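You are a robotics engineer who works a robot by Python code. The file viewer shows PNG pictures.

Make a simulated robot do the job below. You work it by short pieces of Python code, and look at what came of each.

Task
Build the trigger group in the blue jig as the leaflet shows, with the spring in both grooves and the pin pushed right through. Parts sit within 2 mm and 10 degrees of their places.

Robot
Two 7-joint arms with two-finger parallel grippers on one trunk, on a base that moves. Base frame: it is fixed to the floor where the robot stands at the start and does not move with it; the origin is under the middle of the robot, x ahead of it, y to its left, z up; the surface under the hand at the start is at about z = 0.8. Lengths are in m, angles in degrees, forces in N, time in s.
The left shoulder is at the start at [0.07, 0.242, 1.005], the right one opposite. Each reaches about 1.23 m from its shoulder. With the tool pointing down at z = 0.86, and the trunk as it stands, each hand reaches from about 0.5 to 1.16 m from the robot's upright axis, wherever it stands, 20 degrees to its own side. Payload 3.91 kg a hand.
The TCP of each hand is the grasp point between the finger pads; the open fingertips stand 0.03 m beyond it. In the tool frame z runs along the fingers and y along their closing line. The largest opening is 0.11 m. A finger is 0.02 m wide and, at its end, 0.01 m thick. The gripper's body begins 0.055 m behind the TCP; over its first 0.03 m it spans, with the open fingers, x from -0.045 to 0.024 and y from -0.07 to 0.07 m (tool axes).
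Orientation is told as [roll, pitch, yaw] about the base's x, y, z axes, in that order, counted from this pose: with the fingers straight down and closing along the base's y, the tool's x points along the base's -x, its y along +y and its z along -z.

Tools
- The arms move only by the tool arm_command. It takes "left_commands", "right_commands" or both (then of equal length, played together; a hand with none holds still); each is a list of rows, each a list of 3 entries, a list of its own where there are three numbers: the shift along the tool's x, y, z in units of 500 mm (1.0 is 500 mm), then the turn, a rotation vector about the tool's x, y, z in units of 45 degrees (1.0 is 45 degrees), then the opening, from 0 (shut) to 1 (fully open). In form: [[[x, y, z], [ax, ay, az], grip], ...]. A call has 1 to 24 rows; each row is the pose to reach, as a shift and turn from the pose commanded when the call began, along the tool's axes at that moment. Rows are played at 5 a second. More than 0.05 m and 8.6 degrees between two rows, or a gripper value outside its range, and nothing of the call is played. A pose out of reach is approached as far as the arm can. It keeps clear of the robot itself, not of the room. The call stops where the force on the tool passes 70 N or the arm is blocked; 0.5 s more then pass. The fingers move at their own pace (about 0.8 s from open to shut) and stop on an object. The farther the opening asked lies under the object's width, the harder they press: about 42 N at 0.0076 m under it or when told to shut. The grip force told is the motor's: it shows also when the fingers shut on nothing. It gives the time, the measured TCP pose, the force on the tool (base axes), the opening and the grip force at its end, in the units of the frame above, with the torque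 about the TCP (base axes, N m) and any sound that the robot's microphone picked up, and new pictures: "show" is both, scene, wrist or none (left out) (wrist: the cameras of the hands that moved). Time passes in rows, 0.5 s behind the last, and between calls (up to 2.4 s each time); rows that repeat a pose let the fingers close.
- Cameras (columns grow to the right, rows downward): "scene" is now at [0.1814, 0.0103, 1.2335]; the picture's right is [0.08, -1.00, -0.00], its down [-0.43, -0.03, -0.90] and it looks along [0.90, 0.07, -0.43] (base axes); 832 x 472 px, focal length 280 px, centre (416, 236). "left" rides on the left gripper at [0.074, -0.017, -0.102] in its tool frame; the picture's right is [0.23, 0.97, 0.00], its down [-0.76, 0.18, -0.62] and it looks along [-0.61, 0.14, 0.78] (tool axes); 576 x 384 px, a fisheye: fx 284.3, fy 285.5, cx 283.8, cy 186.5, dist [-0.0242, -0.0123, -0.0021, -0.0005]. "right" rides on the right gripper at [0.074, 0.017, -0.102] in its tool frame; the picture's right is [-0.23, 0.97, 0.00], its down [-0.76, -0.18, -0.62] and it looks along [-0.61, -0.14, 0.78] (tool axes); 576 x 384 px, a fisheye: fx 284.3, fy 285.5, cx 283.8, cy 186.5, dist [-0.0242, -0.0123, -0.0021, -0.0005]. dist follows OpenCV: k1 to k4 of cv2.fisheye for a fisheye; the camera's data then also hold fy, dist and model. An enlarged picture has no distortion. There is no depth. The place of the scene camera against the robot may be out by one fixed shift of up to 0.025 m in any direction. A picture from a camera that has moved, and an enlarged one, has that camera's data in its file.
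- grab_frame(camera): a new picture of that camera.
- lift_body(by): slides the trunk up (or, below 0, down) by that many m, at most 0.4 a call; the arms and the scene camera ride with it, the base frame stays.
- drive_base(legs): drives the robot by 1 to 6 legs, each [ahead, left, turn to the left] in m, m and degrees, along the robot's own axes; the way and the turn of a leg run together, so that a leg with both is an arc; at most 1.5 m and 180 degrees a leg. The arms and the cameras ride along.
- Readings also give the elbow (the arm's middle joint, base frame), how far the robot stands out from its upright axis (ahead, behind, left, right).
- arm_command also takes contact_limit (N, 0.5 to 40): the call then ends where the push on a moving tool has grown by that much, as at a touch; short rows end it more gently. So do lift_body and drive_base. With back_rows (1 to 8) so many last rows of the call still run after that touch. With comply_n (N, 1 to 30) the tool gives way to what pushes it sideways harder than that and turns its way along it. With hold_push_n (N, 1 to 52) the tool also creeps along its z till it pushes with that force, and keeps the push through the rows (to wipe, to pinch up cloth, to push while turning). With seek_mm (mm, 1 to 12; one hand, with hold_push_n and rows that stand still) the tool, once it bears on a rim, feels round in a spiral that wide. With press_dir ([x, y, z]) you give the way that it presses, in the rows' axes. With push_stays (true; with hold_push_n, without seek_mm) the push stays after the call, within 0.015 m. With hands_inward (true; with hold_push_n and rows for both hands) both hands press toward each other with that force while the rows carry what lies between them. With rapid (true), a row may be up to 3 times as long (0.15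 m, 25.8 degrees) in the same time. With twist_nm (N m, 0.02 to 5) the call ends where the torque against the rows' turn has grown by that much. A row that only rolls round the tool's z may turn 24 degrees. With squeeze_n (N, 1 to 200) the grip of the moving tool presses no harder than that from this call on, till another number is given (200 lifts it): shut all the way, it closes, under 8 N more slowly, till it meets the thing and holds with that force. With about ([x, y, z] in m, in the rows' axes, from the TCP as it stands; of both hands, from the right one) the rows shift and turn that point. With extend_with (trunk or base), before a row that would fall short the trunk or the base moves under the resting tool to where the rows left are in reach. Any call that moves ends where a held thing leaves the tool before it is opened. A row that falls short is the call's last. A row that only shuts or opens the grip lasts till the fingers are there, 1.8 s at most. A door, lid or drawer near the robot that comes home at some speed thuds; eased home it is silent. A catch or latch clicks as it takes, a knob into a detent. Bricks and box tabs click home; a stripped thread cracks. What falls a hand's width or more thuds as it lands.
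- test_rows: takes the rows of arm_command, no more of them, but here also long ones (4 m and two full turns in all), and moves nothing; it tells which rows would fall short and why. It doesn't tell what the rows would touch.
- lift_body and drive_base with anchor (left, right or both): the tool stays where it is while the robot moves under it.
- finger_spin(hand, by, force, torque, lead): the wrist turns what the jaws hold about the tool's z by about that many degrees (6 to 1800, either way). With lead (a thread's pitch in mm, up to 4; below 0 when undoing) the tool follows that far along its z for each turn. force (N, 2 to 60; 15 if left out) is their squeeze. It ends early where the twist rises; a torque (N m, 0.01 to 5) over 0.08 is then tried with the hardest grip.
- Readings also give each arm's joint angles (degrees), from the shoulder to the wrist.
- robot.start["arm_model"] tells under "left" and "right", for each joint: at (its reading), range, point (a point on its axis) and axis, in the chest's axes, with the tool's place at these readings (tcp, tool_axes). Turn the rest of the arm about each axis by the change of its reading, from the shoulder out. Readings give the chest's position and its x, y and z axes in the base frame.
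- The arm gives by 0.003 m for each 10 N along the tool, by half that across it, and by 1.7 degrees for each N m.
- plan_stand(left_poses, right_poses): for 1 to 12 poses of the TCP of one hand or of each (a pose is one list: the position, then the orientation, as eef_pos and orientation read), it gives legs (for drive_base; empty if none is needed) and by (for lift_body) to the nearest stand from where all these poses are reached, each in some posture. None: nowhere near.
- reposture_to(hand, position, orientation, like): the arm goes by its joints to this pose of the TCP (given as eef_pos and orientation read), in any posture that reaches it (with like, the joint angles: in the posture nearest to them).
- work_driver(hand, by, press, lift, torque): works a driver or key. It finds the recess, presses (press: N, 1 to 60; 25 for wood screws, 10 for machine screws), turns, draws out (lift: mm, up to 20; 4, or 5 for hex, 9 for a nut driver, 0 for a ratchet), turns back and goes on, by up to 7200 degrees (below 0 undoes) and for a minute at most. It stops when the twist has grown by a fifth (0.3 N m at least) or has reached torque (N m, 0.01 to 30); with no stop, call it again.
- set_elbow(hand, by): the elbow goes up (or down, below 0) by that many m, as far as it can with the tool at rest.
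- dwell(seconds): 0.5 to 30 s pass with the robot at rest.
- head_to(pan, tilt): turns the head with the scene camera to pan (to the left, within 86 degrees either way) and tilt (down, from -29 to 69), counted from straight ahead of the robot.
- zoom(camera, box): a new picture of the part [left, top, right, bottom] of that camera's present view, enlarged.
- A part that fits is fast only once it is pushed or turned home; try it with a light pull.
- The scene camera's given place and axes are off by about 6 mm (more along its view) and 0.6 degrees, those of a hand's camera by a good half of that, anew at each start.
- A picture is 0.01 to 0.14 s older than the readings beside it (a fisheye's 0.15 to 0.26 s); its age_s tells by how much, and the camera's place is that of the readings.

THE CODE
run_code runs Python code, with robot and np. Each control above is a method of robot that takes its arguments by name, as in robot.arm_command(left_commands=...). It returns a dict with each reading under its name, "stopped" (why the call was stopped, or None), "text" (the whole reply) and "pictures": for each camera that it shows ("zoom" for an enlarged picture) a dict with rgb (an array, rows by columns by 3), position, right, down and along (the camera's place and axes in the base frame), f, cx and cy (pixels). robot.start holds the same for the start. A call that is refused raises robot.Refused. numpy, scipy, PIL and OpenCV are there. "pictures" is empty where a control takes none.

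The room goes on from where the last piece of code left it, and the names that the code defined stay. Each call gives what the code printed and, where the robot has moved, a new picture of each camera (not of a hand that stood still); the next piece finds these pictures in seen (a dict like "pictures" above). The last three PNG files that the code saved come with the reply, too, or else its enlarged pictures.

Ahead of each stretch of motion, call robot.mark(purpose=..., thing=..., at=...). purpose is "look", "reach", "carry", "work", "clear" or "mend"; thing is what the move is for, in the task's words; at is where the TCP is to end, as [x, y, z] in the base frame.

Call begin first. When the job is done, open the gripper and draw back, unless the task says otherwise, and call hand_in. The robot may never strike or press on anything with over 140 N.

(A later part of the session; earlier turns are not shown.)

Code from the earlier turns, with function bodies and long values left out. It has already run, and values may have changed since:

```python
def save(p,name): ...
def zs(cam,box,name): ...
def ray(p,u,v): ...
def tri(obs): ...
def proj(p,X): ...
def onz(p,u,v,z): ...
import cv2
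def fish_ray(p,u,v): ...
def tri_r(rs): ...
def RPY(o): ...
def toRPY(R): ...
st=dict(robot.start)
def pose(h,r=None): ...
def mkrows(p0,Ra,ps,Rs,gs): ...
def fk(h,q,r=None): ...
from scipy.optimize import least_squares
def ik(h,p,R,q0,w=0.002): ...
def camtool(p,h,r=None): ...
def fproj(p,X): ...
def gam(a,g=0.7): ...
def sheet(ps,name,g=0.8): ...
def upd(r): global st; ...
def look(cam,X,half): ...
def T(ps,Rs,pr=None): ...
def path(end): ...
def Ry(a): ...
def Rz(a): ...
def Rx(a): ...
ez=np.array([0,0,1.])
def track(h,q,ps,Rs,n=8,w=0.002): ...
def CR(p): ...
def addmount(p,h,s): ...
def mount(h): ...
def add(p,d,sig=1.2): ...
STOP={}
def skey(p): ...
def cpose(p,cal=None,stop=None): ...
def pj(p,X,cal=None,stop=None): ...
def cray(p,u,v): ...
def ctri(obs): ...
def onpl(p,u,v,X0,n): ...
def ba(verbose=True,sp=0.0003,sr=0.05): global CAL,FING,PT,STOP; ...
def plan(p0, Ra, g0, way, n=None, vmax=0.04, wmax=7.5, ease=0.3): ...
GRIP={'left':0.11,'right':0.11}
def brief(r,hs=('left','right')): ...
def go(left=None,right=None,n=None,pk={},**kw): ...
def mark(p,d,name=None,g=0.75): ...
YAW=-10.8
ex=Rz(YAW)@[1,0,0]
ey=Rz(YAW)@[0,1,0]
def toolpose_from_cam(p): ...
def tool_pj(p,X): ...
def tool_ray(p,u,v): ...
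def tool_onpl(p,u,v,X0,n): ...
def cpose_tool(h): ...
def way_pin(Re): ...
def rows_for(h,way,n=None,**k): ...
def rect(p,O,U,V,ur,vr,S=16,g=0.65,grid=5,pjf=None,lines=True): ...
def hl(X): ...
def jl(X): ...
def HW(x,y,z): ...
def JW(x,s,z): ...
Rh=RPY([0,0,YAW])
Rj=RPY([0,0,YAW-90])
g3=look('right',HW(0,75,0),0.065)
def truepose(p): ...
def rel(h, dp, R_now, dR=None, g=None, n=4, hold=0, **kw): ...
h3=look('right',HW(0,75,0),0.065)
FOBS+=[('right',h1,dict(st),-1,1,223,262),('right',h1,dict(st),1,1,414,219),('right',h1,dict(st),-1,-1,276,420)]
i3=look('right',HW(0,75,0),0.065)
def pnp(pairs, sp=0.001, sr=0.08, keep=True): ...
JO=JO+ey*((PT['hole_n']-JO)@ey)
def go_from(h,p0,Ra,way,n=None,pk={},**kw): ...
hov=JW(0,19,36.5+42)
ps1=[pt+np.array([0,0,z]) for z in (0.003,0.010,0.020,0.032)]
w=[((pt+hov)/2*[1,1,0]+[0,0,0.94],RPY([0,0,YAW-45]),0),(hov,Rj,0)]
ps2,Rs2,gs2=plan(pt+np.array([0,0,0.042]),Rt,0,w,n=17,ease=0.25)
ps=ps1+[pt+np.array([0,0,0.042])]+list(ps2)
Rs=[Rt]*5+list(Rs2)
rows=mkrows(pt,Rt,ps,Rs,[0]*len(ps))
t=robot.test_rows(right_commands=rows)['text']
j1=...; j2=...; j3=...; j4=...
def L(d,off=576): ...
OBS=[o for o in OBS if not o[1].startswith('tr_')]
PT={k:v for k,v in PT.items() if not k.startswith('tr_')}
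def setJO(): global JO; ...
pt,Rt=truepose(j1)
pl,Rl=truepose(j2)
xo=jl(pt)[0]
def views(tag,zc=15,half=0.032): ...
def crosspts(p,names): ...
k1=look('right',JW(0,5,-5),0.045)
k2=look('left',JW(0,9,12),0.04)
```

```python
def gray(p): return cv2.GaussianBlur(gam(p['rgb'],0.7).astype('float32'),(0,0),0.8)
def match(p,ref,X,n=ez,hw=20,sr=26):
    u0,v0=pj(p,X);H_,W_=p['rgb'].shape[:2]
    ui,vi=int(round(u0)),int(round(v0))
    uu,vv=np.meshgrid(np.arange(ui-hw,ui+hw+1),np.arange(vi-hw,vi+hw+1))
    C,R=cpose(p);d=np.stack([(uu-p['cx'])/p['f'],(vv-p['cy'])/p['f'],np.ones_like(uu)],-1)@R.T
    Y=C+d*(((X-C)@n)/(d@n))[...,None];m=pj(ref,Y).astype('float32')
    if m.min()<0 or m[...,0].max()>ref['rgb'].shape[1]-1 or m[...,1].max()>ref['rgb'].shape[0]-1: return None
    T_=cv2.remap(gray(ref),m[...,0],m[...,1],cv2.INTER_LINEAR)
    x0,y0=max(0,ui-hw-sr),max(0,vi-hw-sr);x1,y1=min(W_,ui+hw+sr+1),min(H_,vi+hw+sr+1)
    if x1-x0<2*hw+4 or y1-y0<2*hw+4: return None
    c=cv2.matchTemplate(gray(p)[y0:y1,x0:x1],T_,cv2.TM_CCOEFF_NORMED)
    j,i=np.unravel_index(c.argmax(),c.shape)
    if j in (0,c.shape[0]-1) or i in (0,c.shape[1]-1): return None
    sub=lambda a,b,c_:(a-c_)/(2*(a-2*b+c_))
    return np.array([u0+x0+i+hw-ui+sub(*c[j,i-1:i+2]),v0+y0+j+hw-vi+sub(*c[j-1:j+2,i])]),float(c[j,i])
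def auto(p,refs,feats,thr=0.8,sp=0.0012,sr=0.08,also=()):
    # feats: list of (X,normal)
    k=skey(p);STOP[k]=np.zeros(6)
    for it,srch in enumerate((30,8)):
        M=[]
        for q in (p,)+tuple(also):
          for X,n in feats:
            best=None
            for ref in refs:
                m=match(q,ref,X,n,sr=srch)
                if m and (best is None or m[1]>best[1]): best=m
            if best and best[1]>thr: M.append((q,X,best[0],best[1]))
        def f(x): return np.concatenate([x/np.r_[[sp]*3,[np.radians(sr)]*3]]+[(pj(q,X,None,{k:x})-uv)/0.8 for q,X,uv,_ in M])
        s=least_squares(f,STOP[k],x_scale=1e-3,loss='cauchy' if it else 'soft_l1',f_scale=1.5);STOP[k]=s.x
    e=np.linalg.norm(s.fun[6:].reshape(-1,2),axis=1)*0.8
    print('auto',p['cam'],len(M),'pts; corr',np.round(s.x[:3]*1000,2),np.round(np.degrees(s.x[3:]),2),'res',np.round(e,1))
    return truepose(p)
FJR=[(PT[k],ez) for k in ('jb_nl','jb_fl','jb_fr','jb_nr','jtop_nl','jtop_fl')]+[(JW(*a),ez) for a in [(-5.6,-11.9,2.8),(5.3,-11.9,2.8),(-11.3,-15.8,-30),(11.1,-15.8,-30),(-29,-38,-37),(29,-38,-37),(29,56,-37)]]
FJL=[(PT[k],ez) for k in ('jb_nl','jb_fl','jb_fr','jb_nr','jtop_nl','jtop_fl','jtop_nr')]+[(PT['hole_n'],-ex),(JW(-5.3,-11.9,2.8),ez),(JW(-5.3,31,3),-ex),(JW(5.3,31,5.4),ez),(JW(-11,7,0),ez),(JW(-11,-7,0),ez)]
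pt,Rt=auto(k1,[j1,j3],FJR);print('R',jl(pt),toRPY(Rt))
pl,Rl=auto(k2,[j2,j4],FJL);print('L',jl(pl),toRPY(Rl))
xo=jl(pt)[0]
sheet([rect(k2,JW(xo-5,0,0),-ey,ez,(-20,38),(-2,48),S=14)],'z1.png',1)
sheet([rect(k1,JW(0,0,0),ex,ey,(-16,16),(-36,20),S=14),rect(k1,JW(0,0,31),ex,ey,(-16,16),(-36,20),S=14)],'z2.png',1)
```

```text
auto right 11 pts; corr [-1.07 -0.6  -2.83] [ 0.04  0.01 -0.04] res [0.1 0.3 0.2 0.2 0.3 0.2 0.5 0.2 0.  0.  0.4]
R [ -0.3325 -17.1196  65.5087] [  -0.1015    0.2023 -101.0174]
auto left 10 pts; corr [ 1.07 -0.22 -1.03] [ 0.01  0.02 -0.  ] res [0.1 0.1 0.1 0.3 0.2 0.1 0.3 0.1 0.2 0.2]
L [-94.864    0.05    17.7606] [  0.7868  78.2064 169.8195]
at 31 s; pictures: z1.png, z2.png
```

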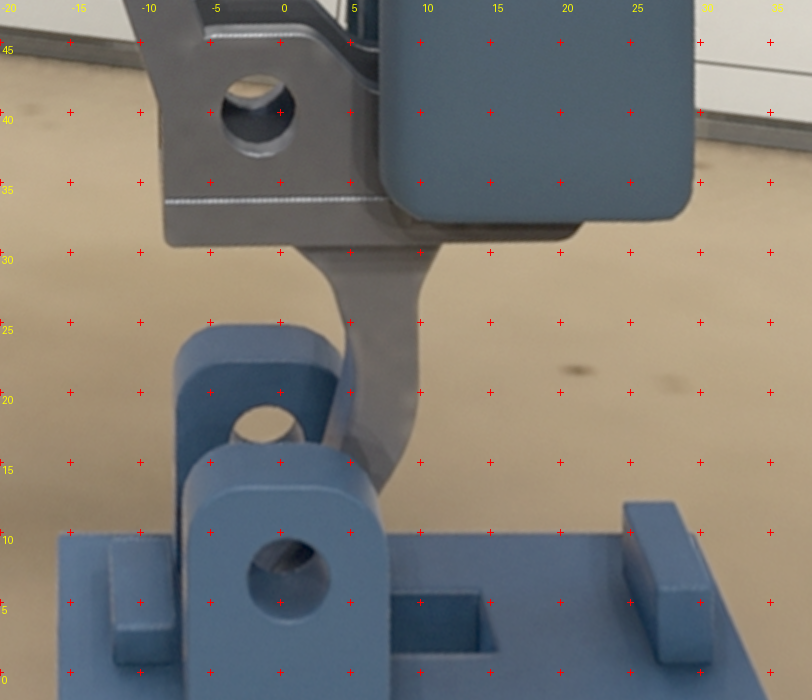

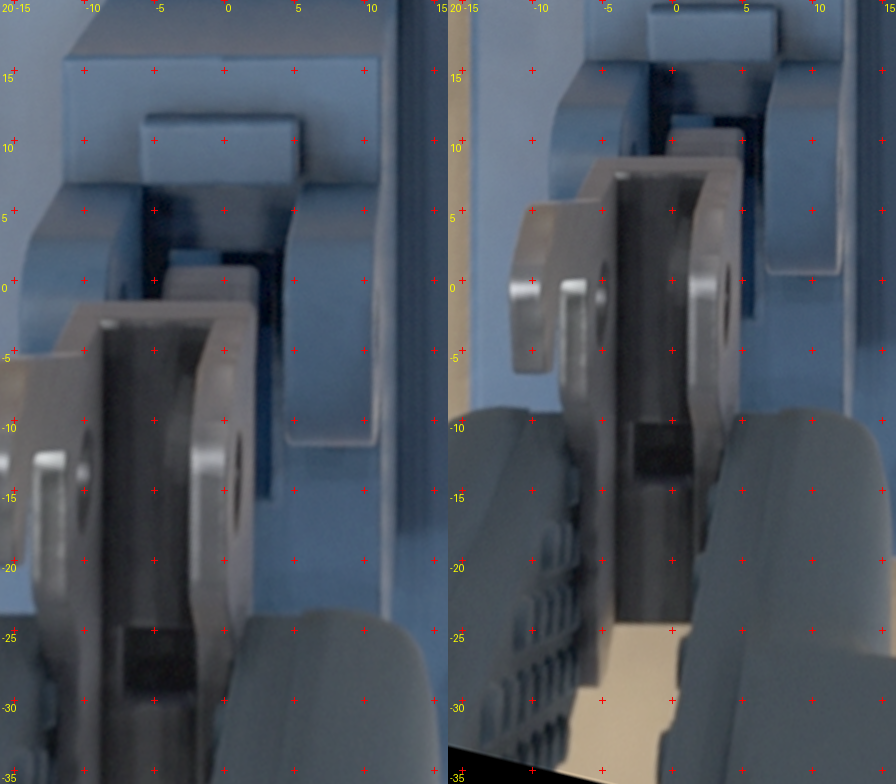

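```python
def steps(h,R_now,dps,dRs=None,g=None,**kw):
    # dps: list of (x',s,z) in mm, from the commanded pose
    g=GRIP[h] if g is None else g
    gs=g if isinstance(g,(list,tuple)) else [g]*len(dps)
    ps=[(ex*a-ey*b+ez*c)*1e-3 for a,b,c in dps]
    Rs=[R_now]*len(ps) if dRs is None else [d@R_now for d in dRs]
    r=upd(robot.arm_command(**{h+'_commands':mkrows(np.zeros(3),R_now,ps,Rs,gs)},**kw));GRIP[h]=gs[-1];brief(r,[h]);return r
def both(zr=-5,zl=12,hr=0.045,hl_=0.04):
    a=look('right',JW(0,5,zr),hr);b=look('left',JW(0,9,zl),hl_)
    pt,Rt=auto(a,REFR,FJR);print('R',jl(pt),toRPY(Rt))
    pl,Rl=auto(b,REFL,FJL);print('L',jl(pl),toRPY(Rl))
    return a,b,pt,Rt,pl,Rl
REFR=[j1,j3,k1];REFL=[j2,j4]
dps=[(0,1.2,-1),(0,1.8,-2.5)]+[(0,1.8,-z) for z in np.arange(4.5,22.6,2)]
r=steps('right',Rt,dps,contact_limit=5)
l1,l2,pt,Rt,pl,Rl=both()
xo=jl(pt)[0]
sheet([l1,l2],'z1.png',0.7)
sheet([rect(l2,JW(xo-5,0,0),-ey,ez,(-20,38),(-2,40),S=14)],'z2.png',1)
```

```text
t 33.1 stopped stopped in row 8 (right hand): the force on the tool changed by as much as was asked; the commanded pose now lies on the row's line, as far along as the tool got
right [0.6466, -0.0975, 0.8959] [0.6, 0.5, -100.7] F [2.9, -0.7, -0.2] T [-0.03, -0.2, -0.02] w 0.0091 gf 42.2 elbow [0.2832, -0.4552, 1.1162]
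["right joints allow a turn about the tool's z of: [210.0, -140.0]", "stopped in row 8 (right hand): the force on the tool changed by as much as was asked; the commanded pose now lies on the row's line, as far along as the tool got"]
auto right 11 pts; corr [-0.02  0.23 -1.72] [-0.03 -0.03  0.02] res [0.2 0.2 0.4 4.2 1.4 0.3 0.4 0.2 0.2 0.2 0.3]
R [ -0.9254 -19.9993  52.1674] [   0.4367    0.4708 -100.7204]
auto left 10 pts; corr [ 1.01 -0.39 -0.63] [ 0.02  0.02 -0.01] res [0.2 0.3 0.4 0.1 0.3 0.2 0.5 0.1 0.5 0.3]
L [-94.3823   0.0961  17.4492] [  0.8409  78.2036 169.8793]
at 33 s; pictures: scene, right, z1.png, z2.png
```

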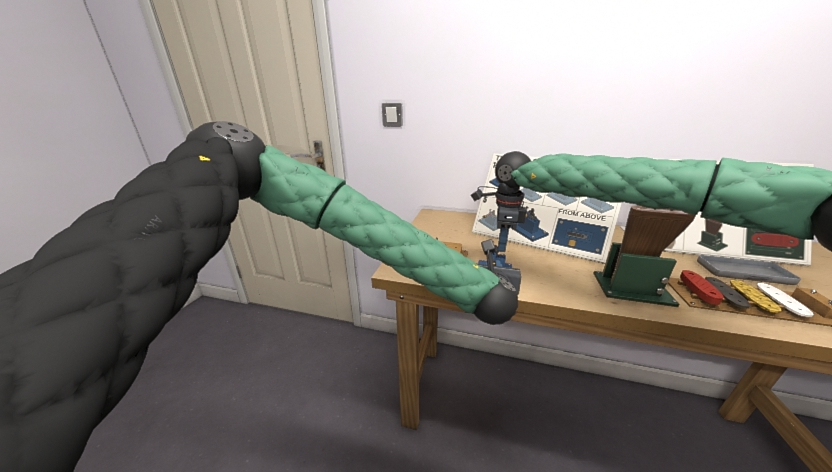

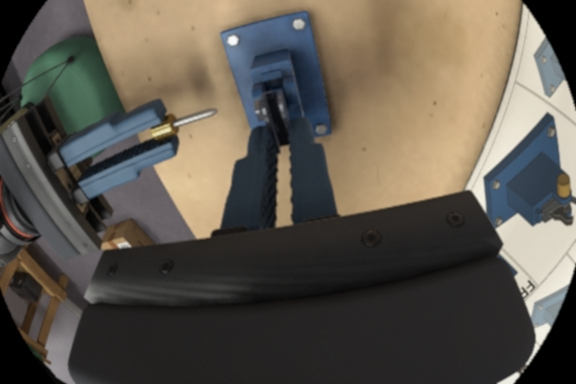

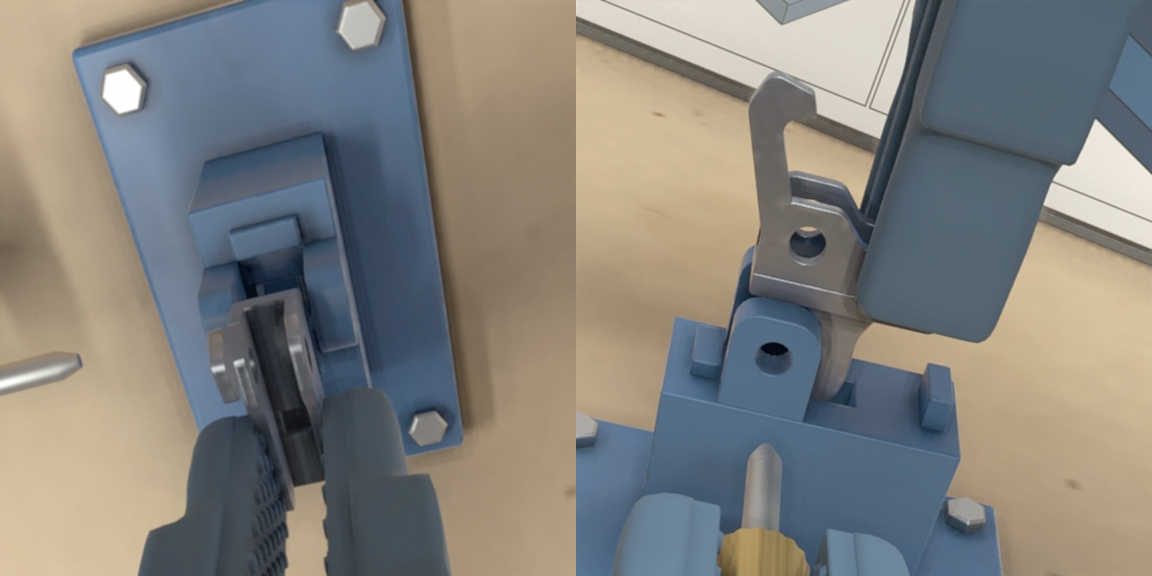

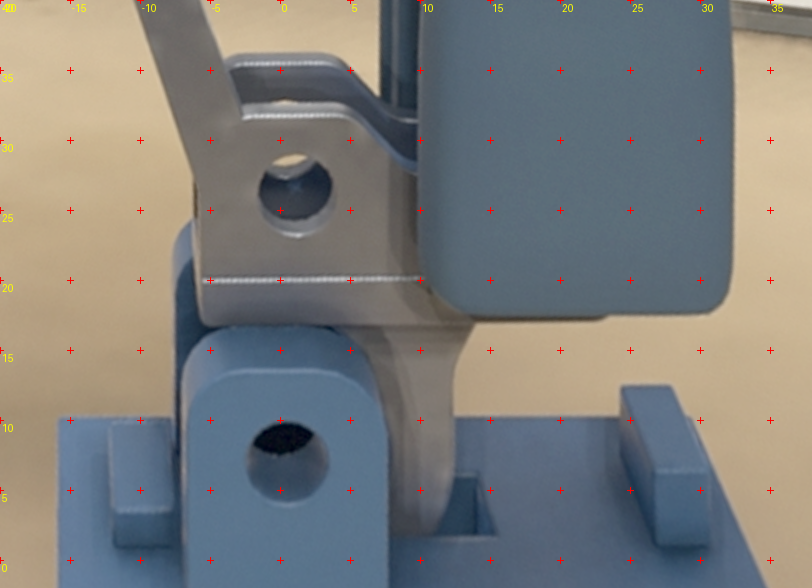

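```python
dps=[(0.9,-0.6,0),(1.0,-0.7,-0.6)]+[(1.0,-0.7,-z) for z in (2,3.8,5.6,7.4,9.2,11,12.6,14,15.2,16.2,17,17.8,18.5)]
r=steps('right',Rt,dps,contact_limit=6)
l1,l2,pt,Rt,pl,Rl=both()
xo=jl(pt)[0]
sheet([l1,l2],'z1.png',0.7)
sheet([rect(l2,JW(xo-5,0,0),-ey,ez,(-20,38),(-2,40),S=14)],'z2.png',1)
```

```text
t 34.6 stopped stopped in row 5 (right hand): the force on the tool changed by as much as was asked; the commanded pose now lies on the row's line, as far along as the tool got
right [0.6481, -0.098, 0.8949] [0.0, 0.3, -100.8] F [0.5, 0.1, 0.5] T [-0.03, 0.02, 0.01] w 0.0091 gf 42.1 elbow [0.2861, -0.4569, 1.1137]
["right joints allow a turn about the tool's z of: [210.0, -140.0]", "stopped in row 5 (right hand): the force on the tool changed by as much as was asked; the commanded pose now lies on the row's line, as far along as the tool got"]
auto right 10 pts; corr [ 0.22  0.18 -0.96] [ 0.04 -0.04  0.01] res [0.3 0.2 0.3 0.1 0.4 0.5 1.  0.1 0.6 0.3]
R [ -0.4557 -18.9068  51.1795] [  -0.0598    0.314  -100.6966]
auto left 10 pts; corr [ 1.11 -0.05 -0.8 ] [ 0.01  0.03 -0.  ] res [0.2 0.2 0.4 0.1 0.3 0.2 0.6 0.2 0.5 0.4]
L [-94.4917   0.0999  17.1799] [  0.8477  78.1924 169.8766]
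at 35 s; pictures: scene, z1.png, z2.png
```

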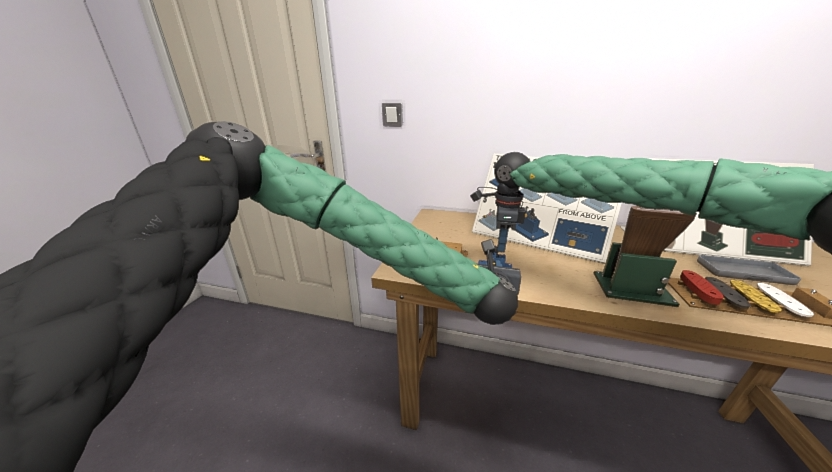

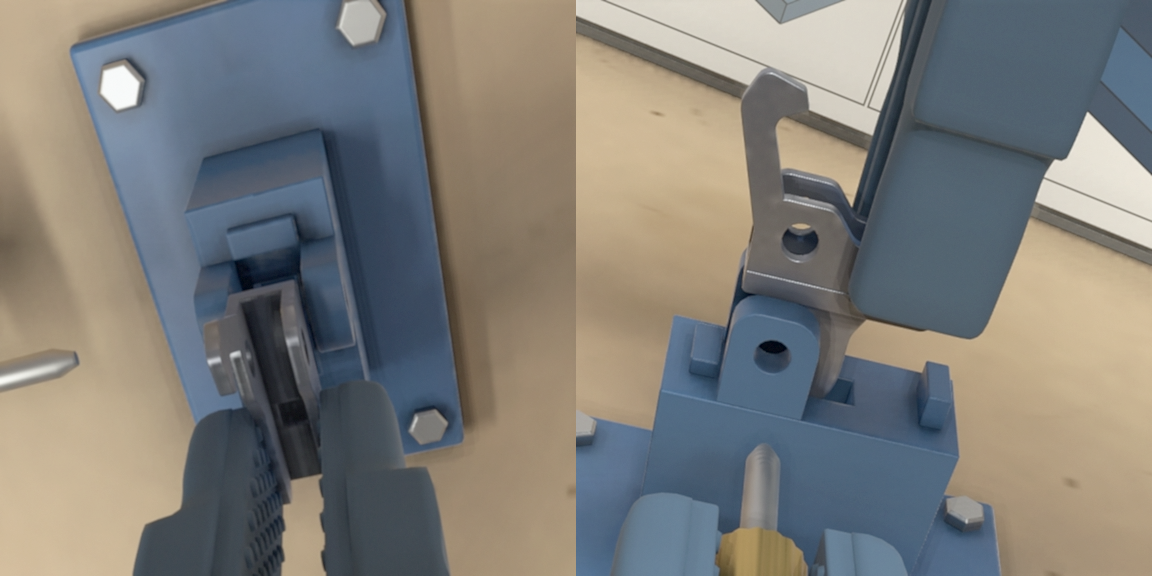

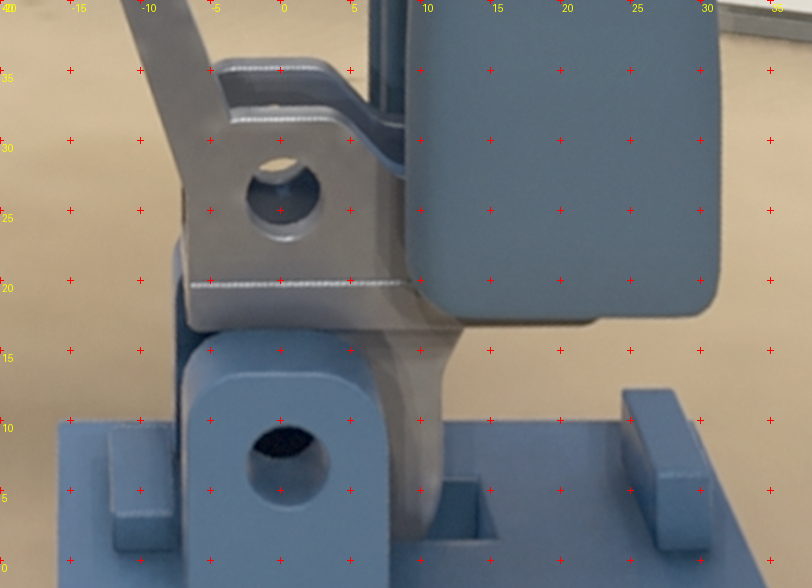

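```python
m1=look('right',JW(0,-2,14),0.016);m2=look('left',JW(-3,0,15),0.016)
print(skey(m1)==skey(l1),skey(m2)==skey(l2))
sheet([m1,m2],'z1.png',0.6)
sheet([rect(m1,JW(0,0,16.4),ex,ey,(-14,14),(-14,14),S=22,grid=2),rect(k1,JW(0,0,16.4),ex,ey,(-14,14),(-14,14),S=22,grid=2)],'z2.png',1)
```

```text
True True
at 35 s; pictures: z1.png, z2.png
```

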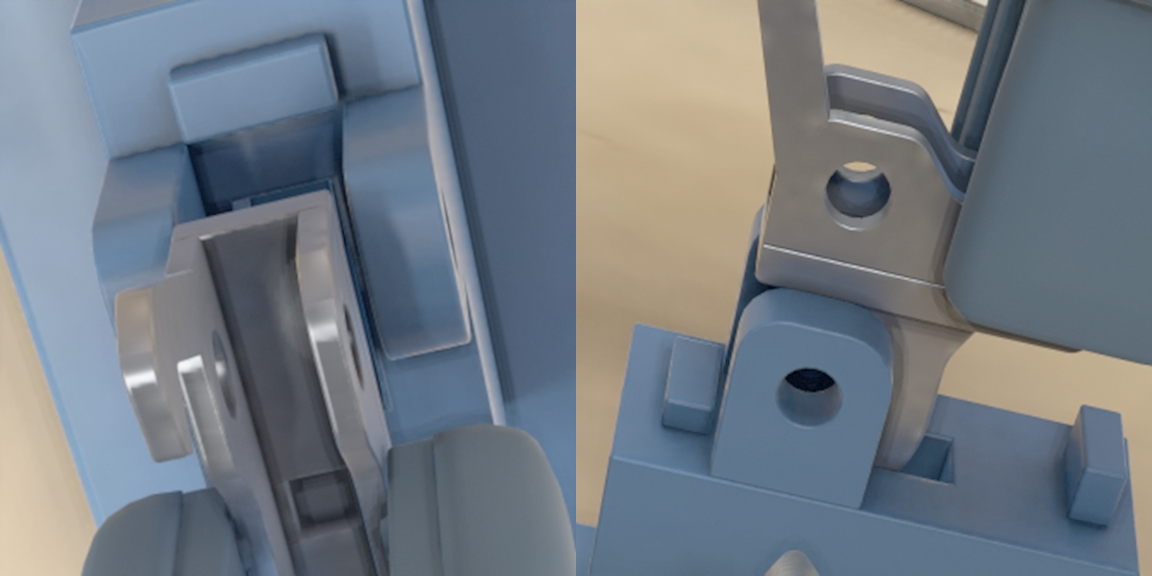

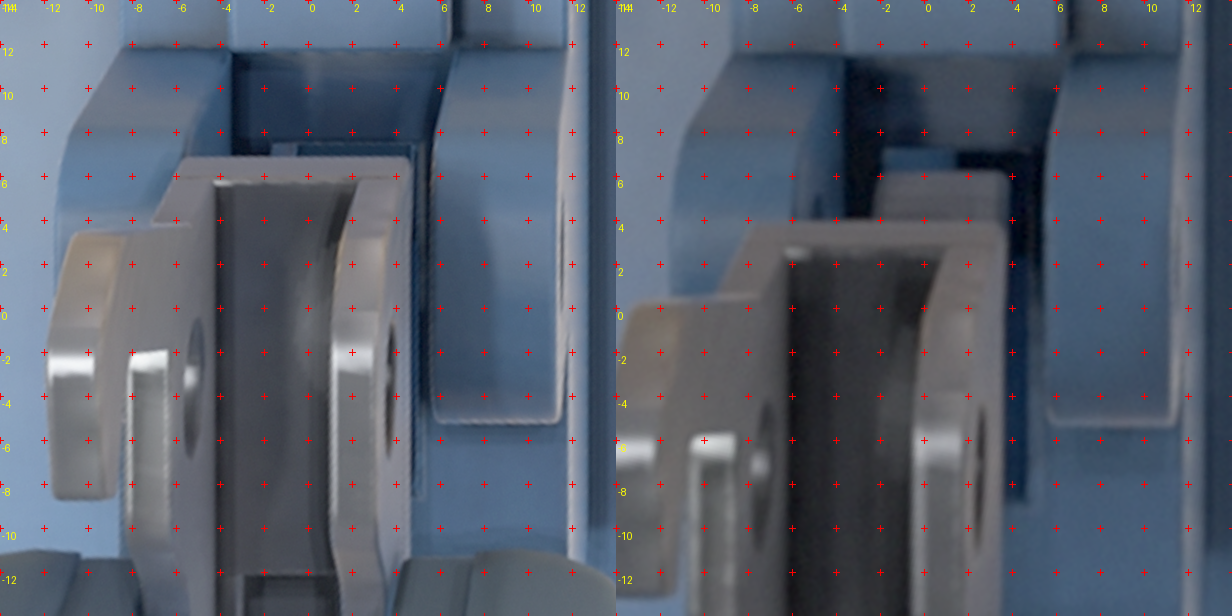

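```python
dps=[(0.7,0,0),(0.7,0,-0.5)]+[(0.7,0,-z) for z in (1.6,3,4.8,6.6,8.4,10.2,12,13.4,14.6,15.6,16.4,17.2,18)]
r=steps('right',Rt,dps,contact_limit=6)
l1,l2,pt,Rt,pl,Rl=both()
xo=jl(pt)[0]
m1=look('right',JW(0,3,5),0.022);m2=look('left',JW(-3,9,8),0.025)
sheet([m1,m2],'z1.png',0.7)
sheet([rect(m2,JW(-5.4,0,0),-ey,ez,(-20,38),(-2,30),S=14)],'z2.png',1)
```

```text
t 38.2 stopped stopped in row 15 (right hand): the force on the tool changed by as much as was asked; the commanded pose now lies on the row's line, as far along as the tool got
right [0.6487, -0.0973, 0.8813] [0.1, 0.3, -100.8] F [0.1, -0.2, 0.6] T [-0.02, 0.01, -0.02] w 0.0091 gf 42.0 elbow [0.2837, -0.4543, 1.1048]
["right joints allow a turn about the tool's z of: [210.0, -140.0]", "stopped in row 15 (right hand): the force on the tool changed by as much as was asked; the commanded pose now lies on the row's line, as far along as the tool got"]
auto right 11 pts; corr [-0.52 -0.04 -0.61] [ 0.02 -0.08  0.01] res [0.2 0.1 0.4 5.6 0.4 0.8 0.5 0.5 0.5 0.8 0.5]
R [  0.3908 -20.0072  37.8893] [  -0.0011    0.2794 -100.6682]
auto left 9 pts; corr [ 0.9  -0.29 -0.07] [ 0.01  0.03 -0.01] res [0.2 0.5 0.5 0.8 0.2 0.1 6.2 0.5 0.4]
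L [-94.1088   0.081   17.0499] [  0.8819  78.2039 169.917 ]
at 38 s; pictures: scene, right, z1.png, z2.png
```

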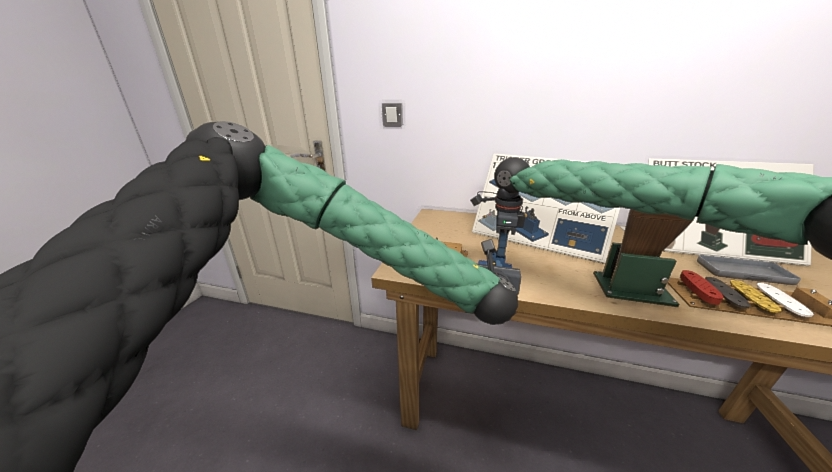

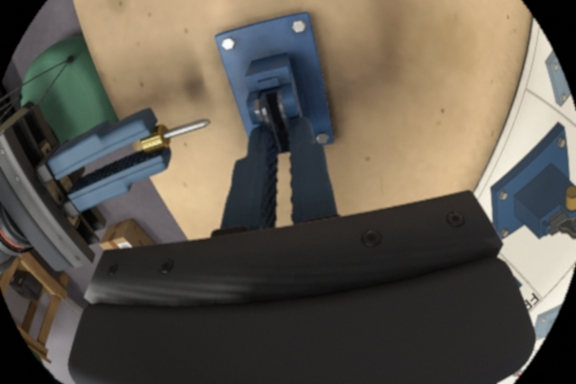

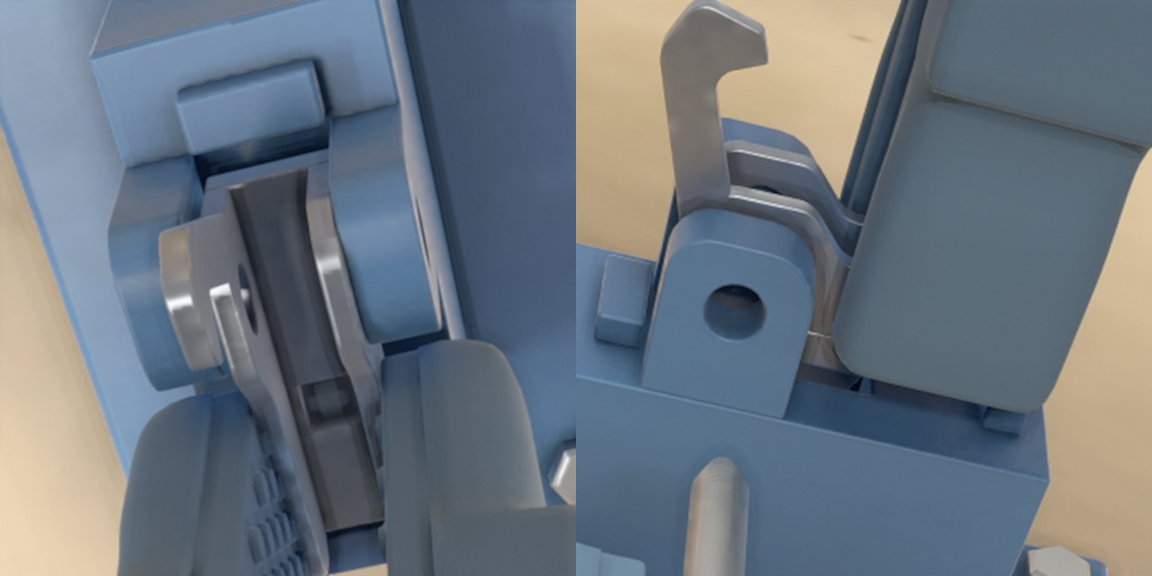

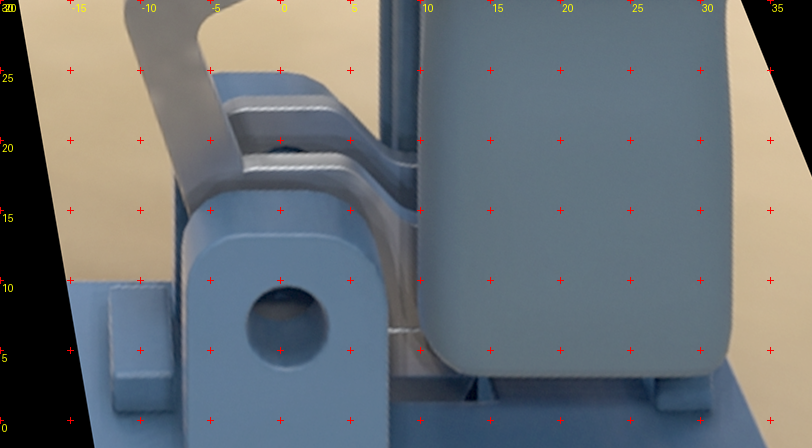

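```python
dps=[(-0.3,-0.7,-0.3),(-0.3,-0.9,-1.2),(-0.3,-0.9,-2.2),(-0.3,-0.9,-3.0),(-0.3,-0.9,-3.0),(-0.3,-0.9,-3.0)]
r=steps('right',Rt,dps)
l1,l2,pt,Rt,pl,Rl=both()
m1=look('right',JW(0,3,5),0.022);m2=look('left',JW(-3,9,8),0.025)
sheet([m1,m2],'z1.png',0.7)
sheet([rect(m2,JW(-5.4,0,0),-ey,ez,(-20,38),(-2,30),S=14)],'z2.png',1)
```

```text
t 39.4 stopped None
right [0.6472, -0.0972, 0.8801] [0.1, 0.3, -100.8] F [0.1, 0.5, 3.8] T [-0.06, 0.05, 0.01] w 0.0091 gf 42.5 elbow [0.2893, -0.4534, 1.1039]
["right joints allow a turn about the tool's z of: [210.0, -140.0]"]
auto right 10 pts; corr [ 0.01 -0.56 -0.99] [ 0.04  0.   -0.01] res [0.1 0.3 0.3 0.9 0.3 0.3 0.6 0.4 0.3 0.5]
R [  0.3989 -18.9032  36.3348] [  -0.0233    0.3092 -100.756 ]
auto left 9 pts; corr [ 1.02 -0.31 -0.98] [ 0.01  0.03 -0.02] res [0.3 0.6 0.3 0.6 0.2 0.2 1.6 0.5 0.5]
L [-94.8537   0.0493  17.8865] [  0.9233  78.2106 169.9569]
at 39 s; pictures: scene, z1.png, z2.png
```

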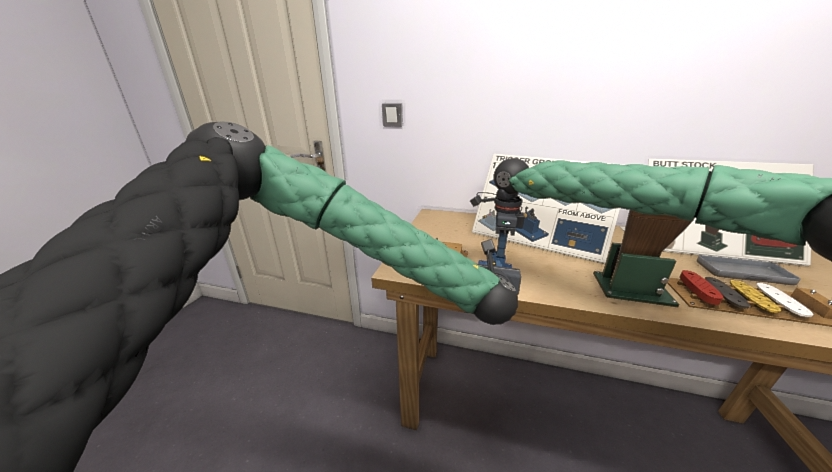

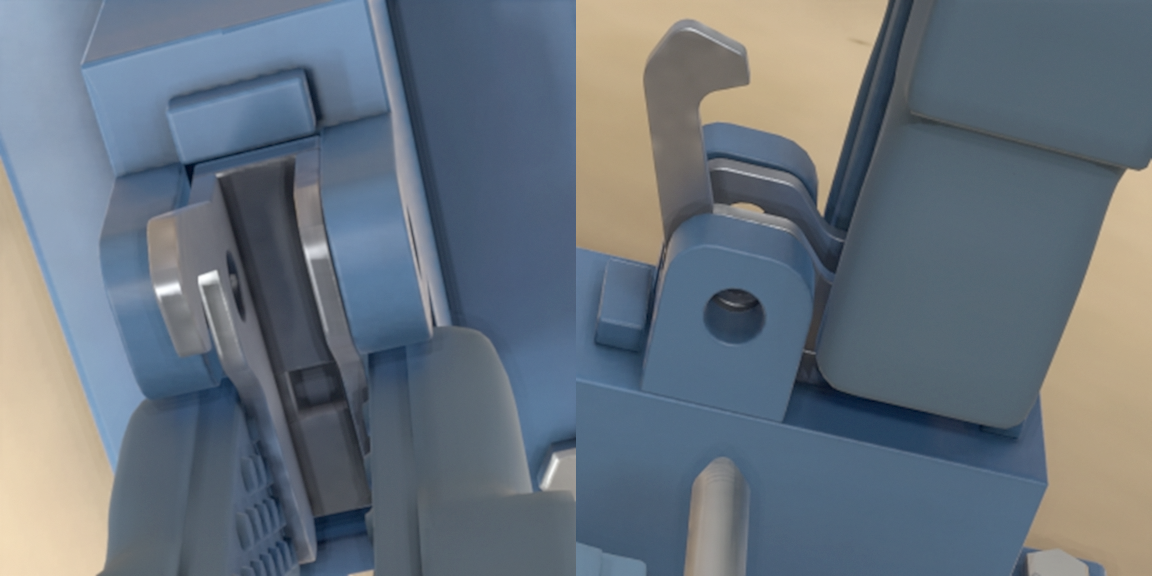

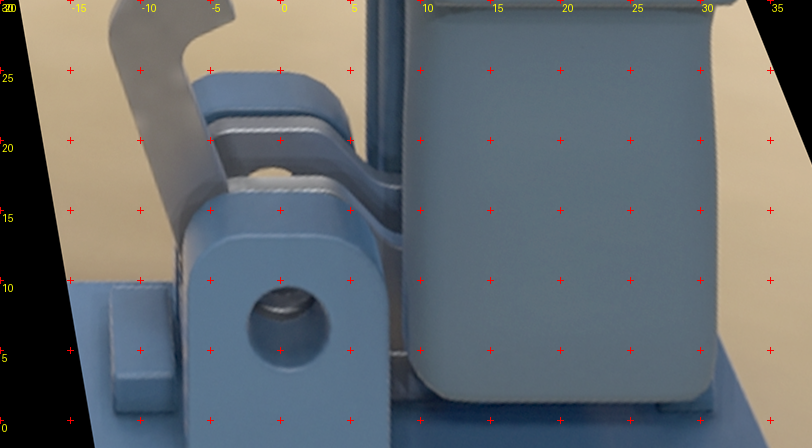

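```python
ref_seat=(m1,m2)
robot.mark(purpose='clear',thing='trigger',at=list(map(float,pt+[0,0,0.038])))
r=steps('right',Rt,[(0,0,0.6),(0,0,1.0),(0,0.5,5),(0,1,14),(0,1,26),(0,0,38)],g=[0.015,0.015,0.015,0.015,0.015,0.015])
n1,n2,pt,Rt,pl,Rl=both()
m1=look('right',JW(0,9,5),0.024);m2=look('left',JW(-3,9,8),0.025)
sheet([m1,m2],'z1.png',0.7)
sheet([rect(m2,JW(-5.2,0,0),-ey,ez,(-20,38),(-2,34),S=14)],'z2.png',1)
sheet([rect(m1,JW(0,0,3.6),ex,ey,(-14,14),(-36,16),S=14),rect(m1,JW(0,0,11),ex,ey,(-14,14),(-36,16),S=14)],'z3.png',1)
```

```text
t 42.5 stopped None
right [0.6475, -0.098, 0.9155] [0.0, 0.4, -100.7] F [0.1, -0.7, 0.5] T [-0.01, 0.02, -0.01] w 0.0151 gf 0.1 elbow [0.2811, -0.453, 1.1164]
["right joints allow a turn about the tool's z of: [210.0, -140.0]"]
auto right 10 pts; corr [-0.18  1.39 -0.3 ] [-0.01 -0.01 -0.03] res [0.3 0.1 0.3 0.9 0.1 0.3 0.1 0.2 0.2 0.2]
R [ -0.4244 -20.2966  72.6574] [  -0.1018    0.3588 -100.7333]
auto left 10 pts; corr [ 0.99 -0.2  -0.75] [ 0.01  0.03 -0.01] res [0.3 0.1 0.2 0.5 0.3 0.1 0.3 0.6 0.3 0.3]
L [-94.7021   0.0478  17.6359] [  0.8605  78.2102 169.8837]
at 43 s; pictures: scene, right, z1.png, z2.png, z3.png
```

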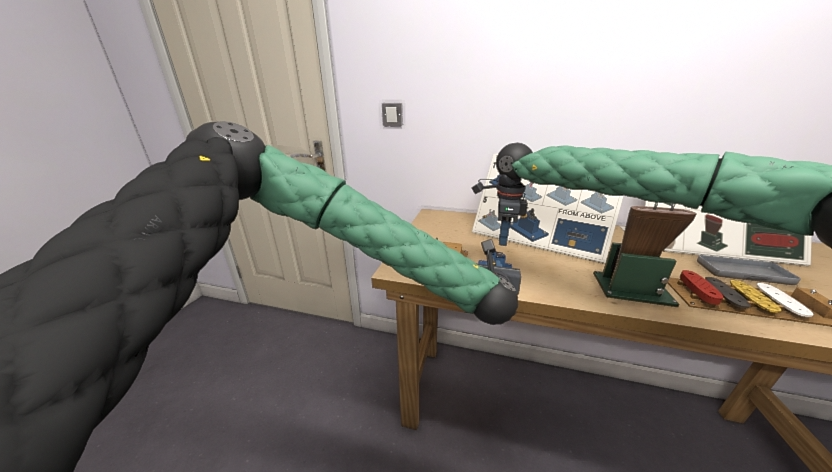

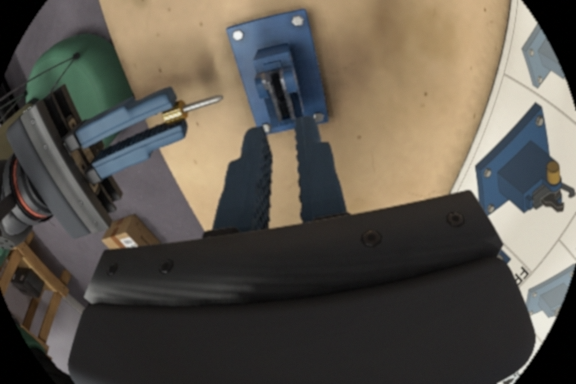

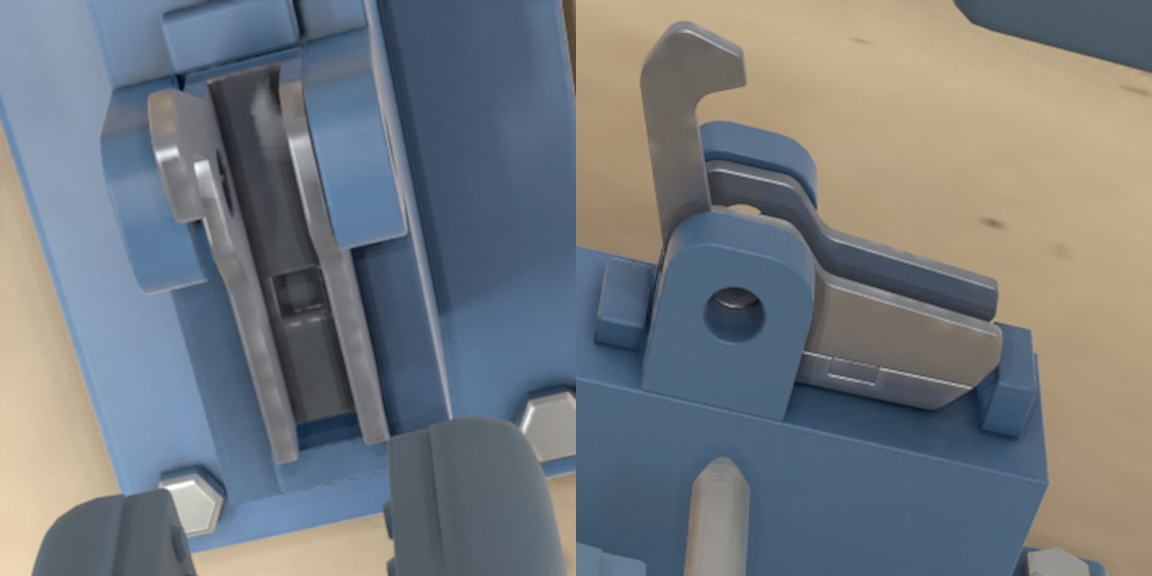

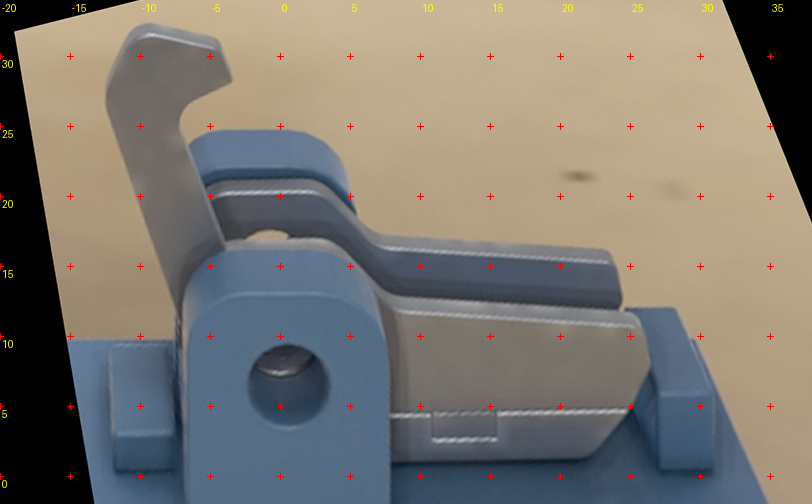

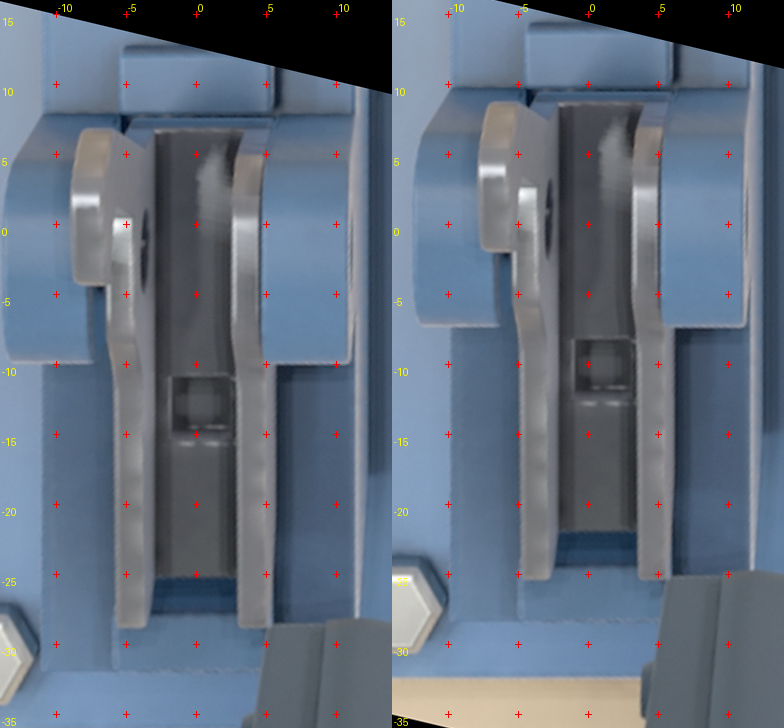

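```python
REFR.append(n1)
FHR=[(PT[k],ez) for k in ('hb_nl','hb_nr','hb_fl','htop_nl','htop_nr','htop_fr','pinhole')]+[(HW(*a),ez) for a in [(-16.6,58.9,-0.4),(-16.6,65.4,-0.4),(-40,133,-30),(-40,-33,-30),(-30,116,-30),(-30,-16,-30)]]
pre=HW(5.5,32.15,46)
w=[((pt+pre)/2*[1,1,0]+[0,0,0.918],RPY([0,0,YAW-45]),0.012),(pre,Rh,0.011)]
robot.mark(purpose='reach',thing='spring',at=list(map(float,HW(5.5,32.15,33))))
r=go_from('right',pt,Rt,w,n=17)
o1=look('right',HW(0,32,2),0.015);o2=look('left',HW(0,32,8),0.018);o3=look('right',HW(-5,40,0),0.07);o4=look('left',HW(0,32,-5),0.05)
addmount(o1,'right',st)
pt,Rt=auto(o3,[g3,h3,i3],FHR);print('R',hl(pt),toRPY(Rt))
sheet([o1,o2],'z1.png',0.6);sheet([mark(o3,PT),mark(o4,PT)],'z2.png',1)
```

```text
t 46.4 stopped None
right [0.7261, 0.0522, 0.8797] [-0.3, -0.2, -10.9] F [-0.5, 0.4, -0.7] T [0.01, -0.01, -0.04] w 0.0113 gf 0.0 elbow [0.3624, -0.2992, 1.0818]
["right joints allow a turn about the tool's z of: [310.0, -50.0]"]
auto right 5 pts; corr [0.07 0.39 0.28] [ 0.01  0.01 -0.02] res [0.9 0.2 0.4 0.5 4.2]
R [ 8.3492 33.0804 45.2455] [ -0.3791  -0.1746 -10.9559]
at 46 s; pictures: scene, right, z1.png, z2.png
```

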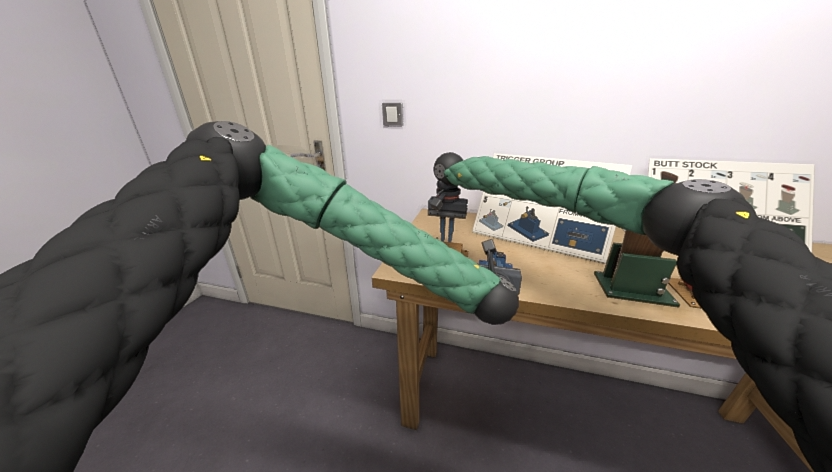

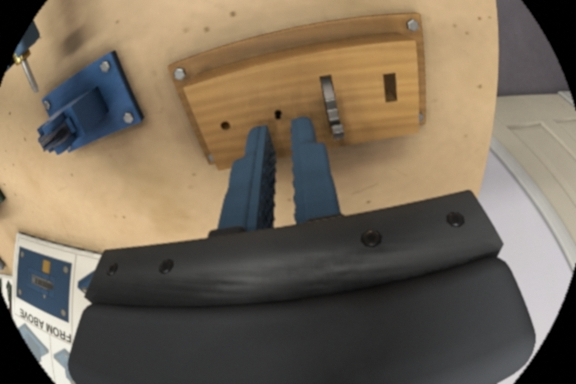

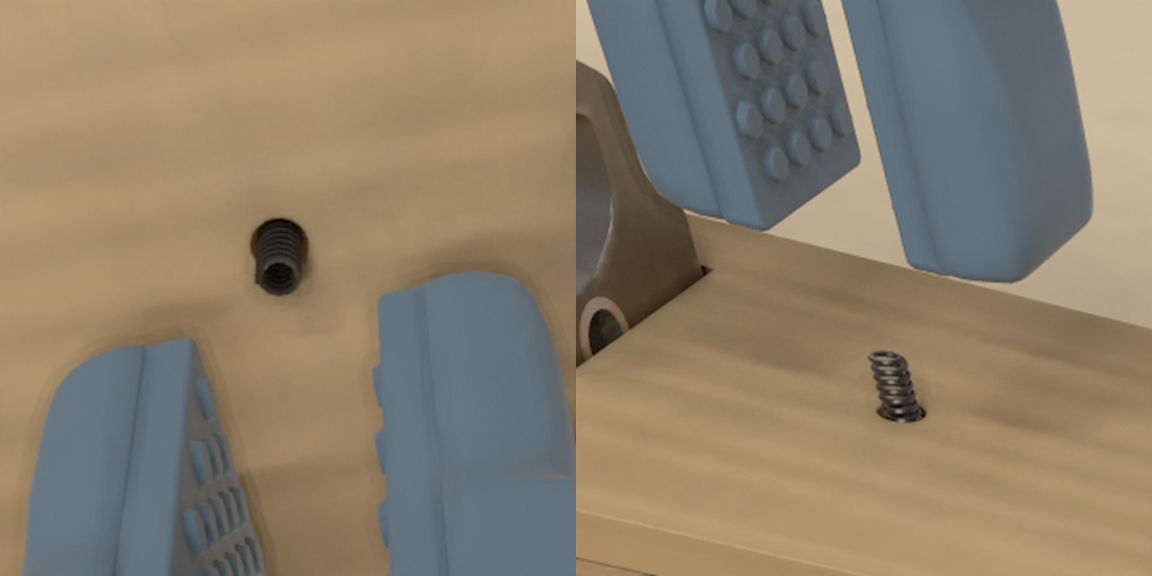

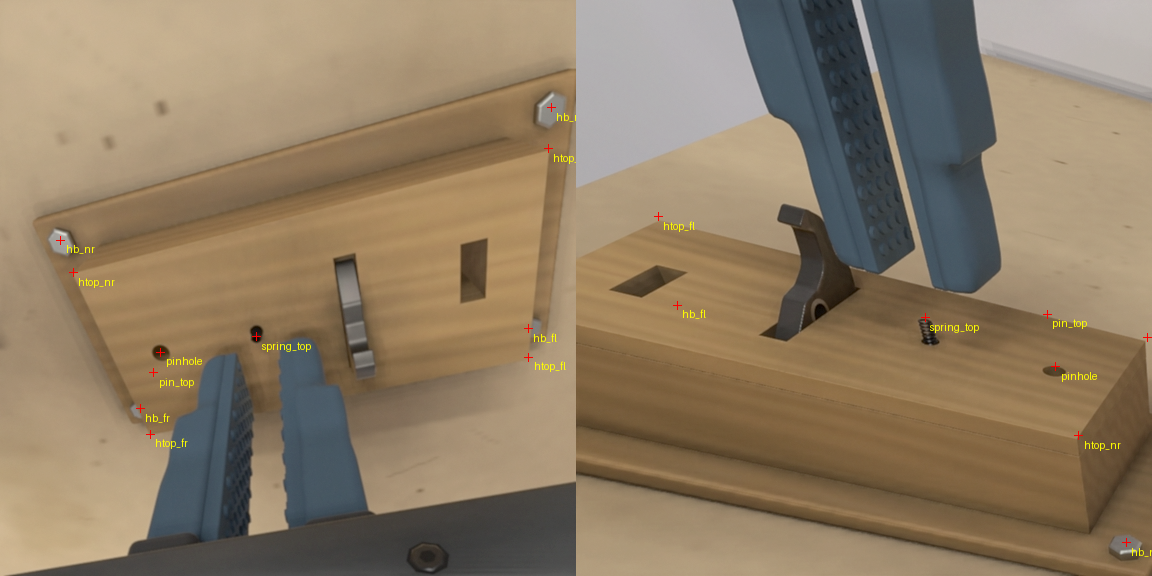

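```python
add(o3,dict(hb_nr=(61,241),hb_nl=(549.5,108.5),htop_nl=(549,149),htop_nr=(74,273),pinhole=(160.5,353),htop_fr=(151,435),htop_fl=(529,358)))
add(o4,L(dict(htop_fl=(658,221),pinhole=(1054,371),htop_nr=(1078,437),htop_fr=(1145,341),hb_nr=(1125,545))))
add(o1,dict(spring_top=(278,273),sprhole=(279,244),fa=(191,337),fb=(379,296)),2)
add(o2,dict(spring_top=(310,357),sprhole=(326,413),fa=(332,268),fb=(186,232)),2)
FOBS+=[('right',o1,dict(st),-1,1,191,337),('right',o1,dict(st),1,1,379,296)]
sv=dict(STOP)
ba(True,sp=0.001,sr=0.08)
for k in sv:
    if k not in STOP: STOP[k]=sv[k]
HO=PT['pinhole'].copy();JOold=JO.copy();setJO();print('JO shift',(JO-JOold)*1000)
pt,Rt=truepose(o1);print('R',hl(pt),toRPY(Rt))
for k in ('spring_top','sprhole','fa','fb'): print(k,hl(PT[k]),'tool',Rt.T@(PT[k]-pt)*1000)
sheet([rect(o2,PT['sprhole'],(ex-ey)/2**.5,ez,(-8,8),(-3,10),S=40,grid=1)],'z1.png',1)
```

```text
rms 0.49658935839360163 finger [ 9.7508  0.8161 29.8328]
scene [  0.54   0.05 -13.07] [0.21 0.39 0.22]
left [ 2.09  1.43 -1.02] [ 0.2  -0.03 -0.02]
right [0.64 1.33 1.08] [-0.39 -0.1   0.28]
stops mm [0.56 2.47 0.49 0.67 0.33 0.11 1.81 0.86 1.55 0.26 1.69 0.15 0.74 0.34 0.78 1.29 1.62 0.52 0.28 0.37] deg [0.02 0.06 0.07 0.01 0.02 0.01 0.02 0.05 0.04 0.02 0.03 0.02 0.01 0.03 0.03 0.03 0.05 0.04 0.01 0.03]
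JO shift [ 0.055  -0.0024 -0.0673]
R [ 7.9961 33.2922 45.1686] [ -0.3884  -0.1856 -10.9898]
spring_top [-0.1108 32.0893  4.9593] tool [ 8.2331 -0.9573 40.1902]
sprhole [ 0.1181 31.9679 -0.371 ] tool [ 8.0212 -1.0418 45.5219]
fa [-1.6601 26.6736 15.0821] tool [ 9.7317 -6.4466 30.0994]
fb [-1.5099 39.5897 14.9323] tool [ 9.6248  6.4706 30.1621]
at 46 s; pictures: z1.png
```

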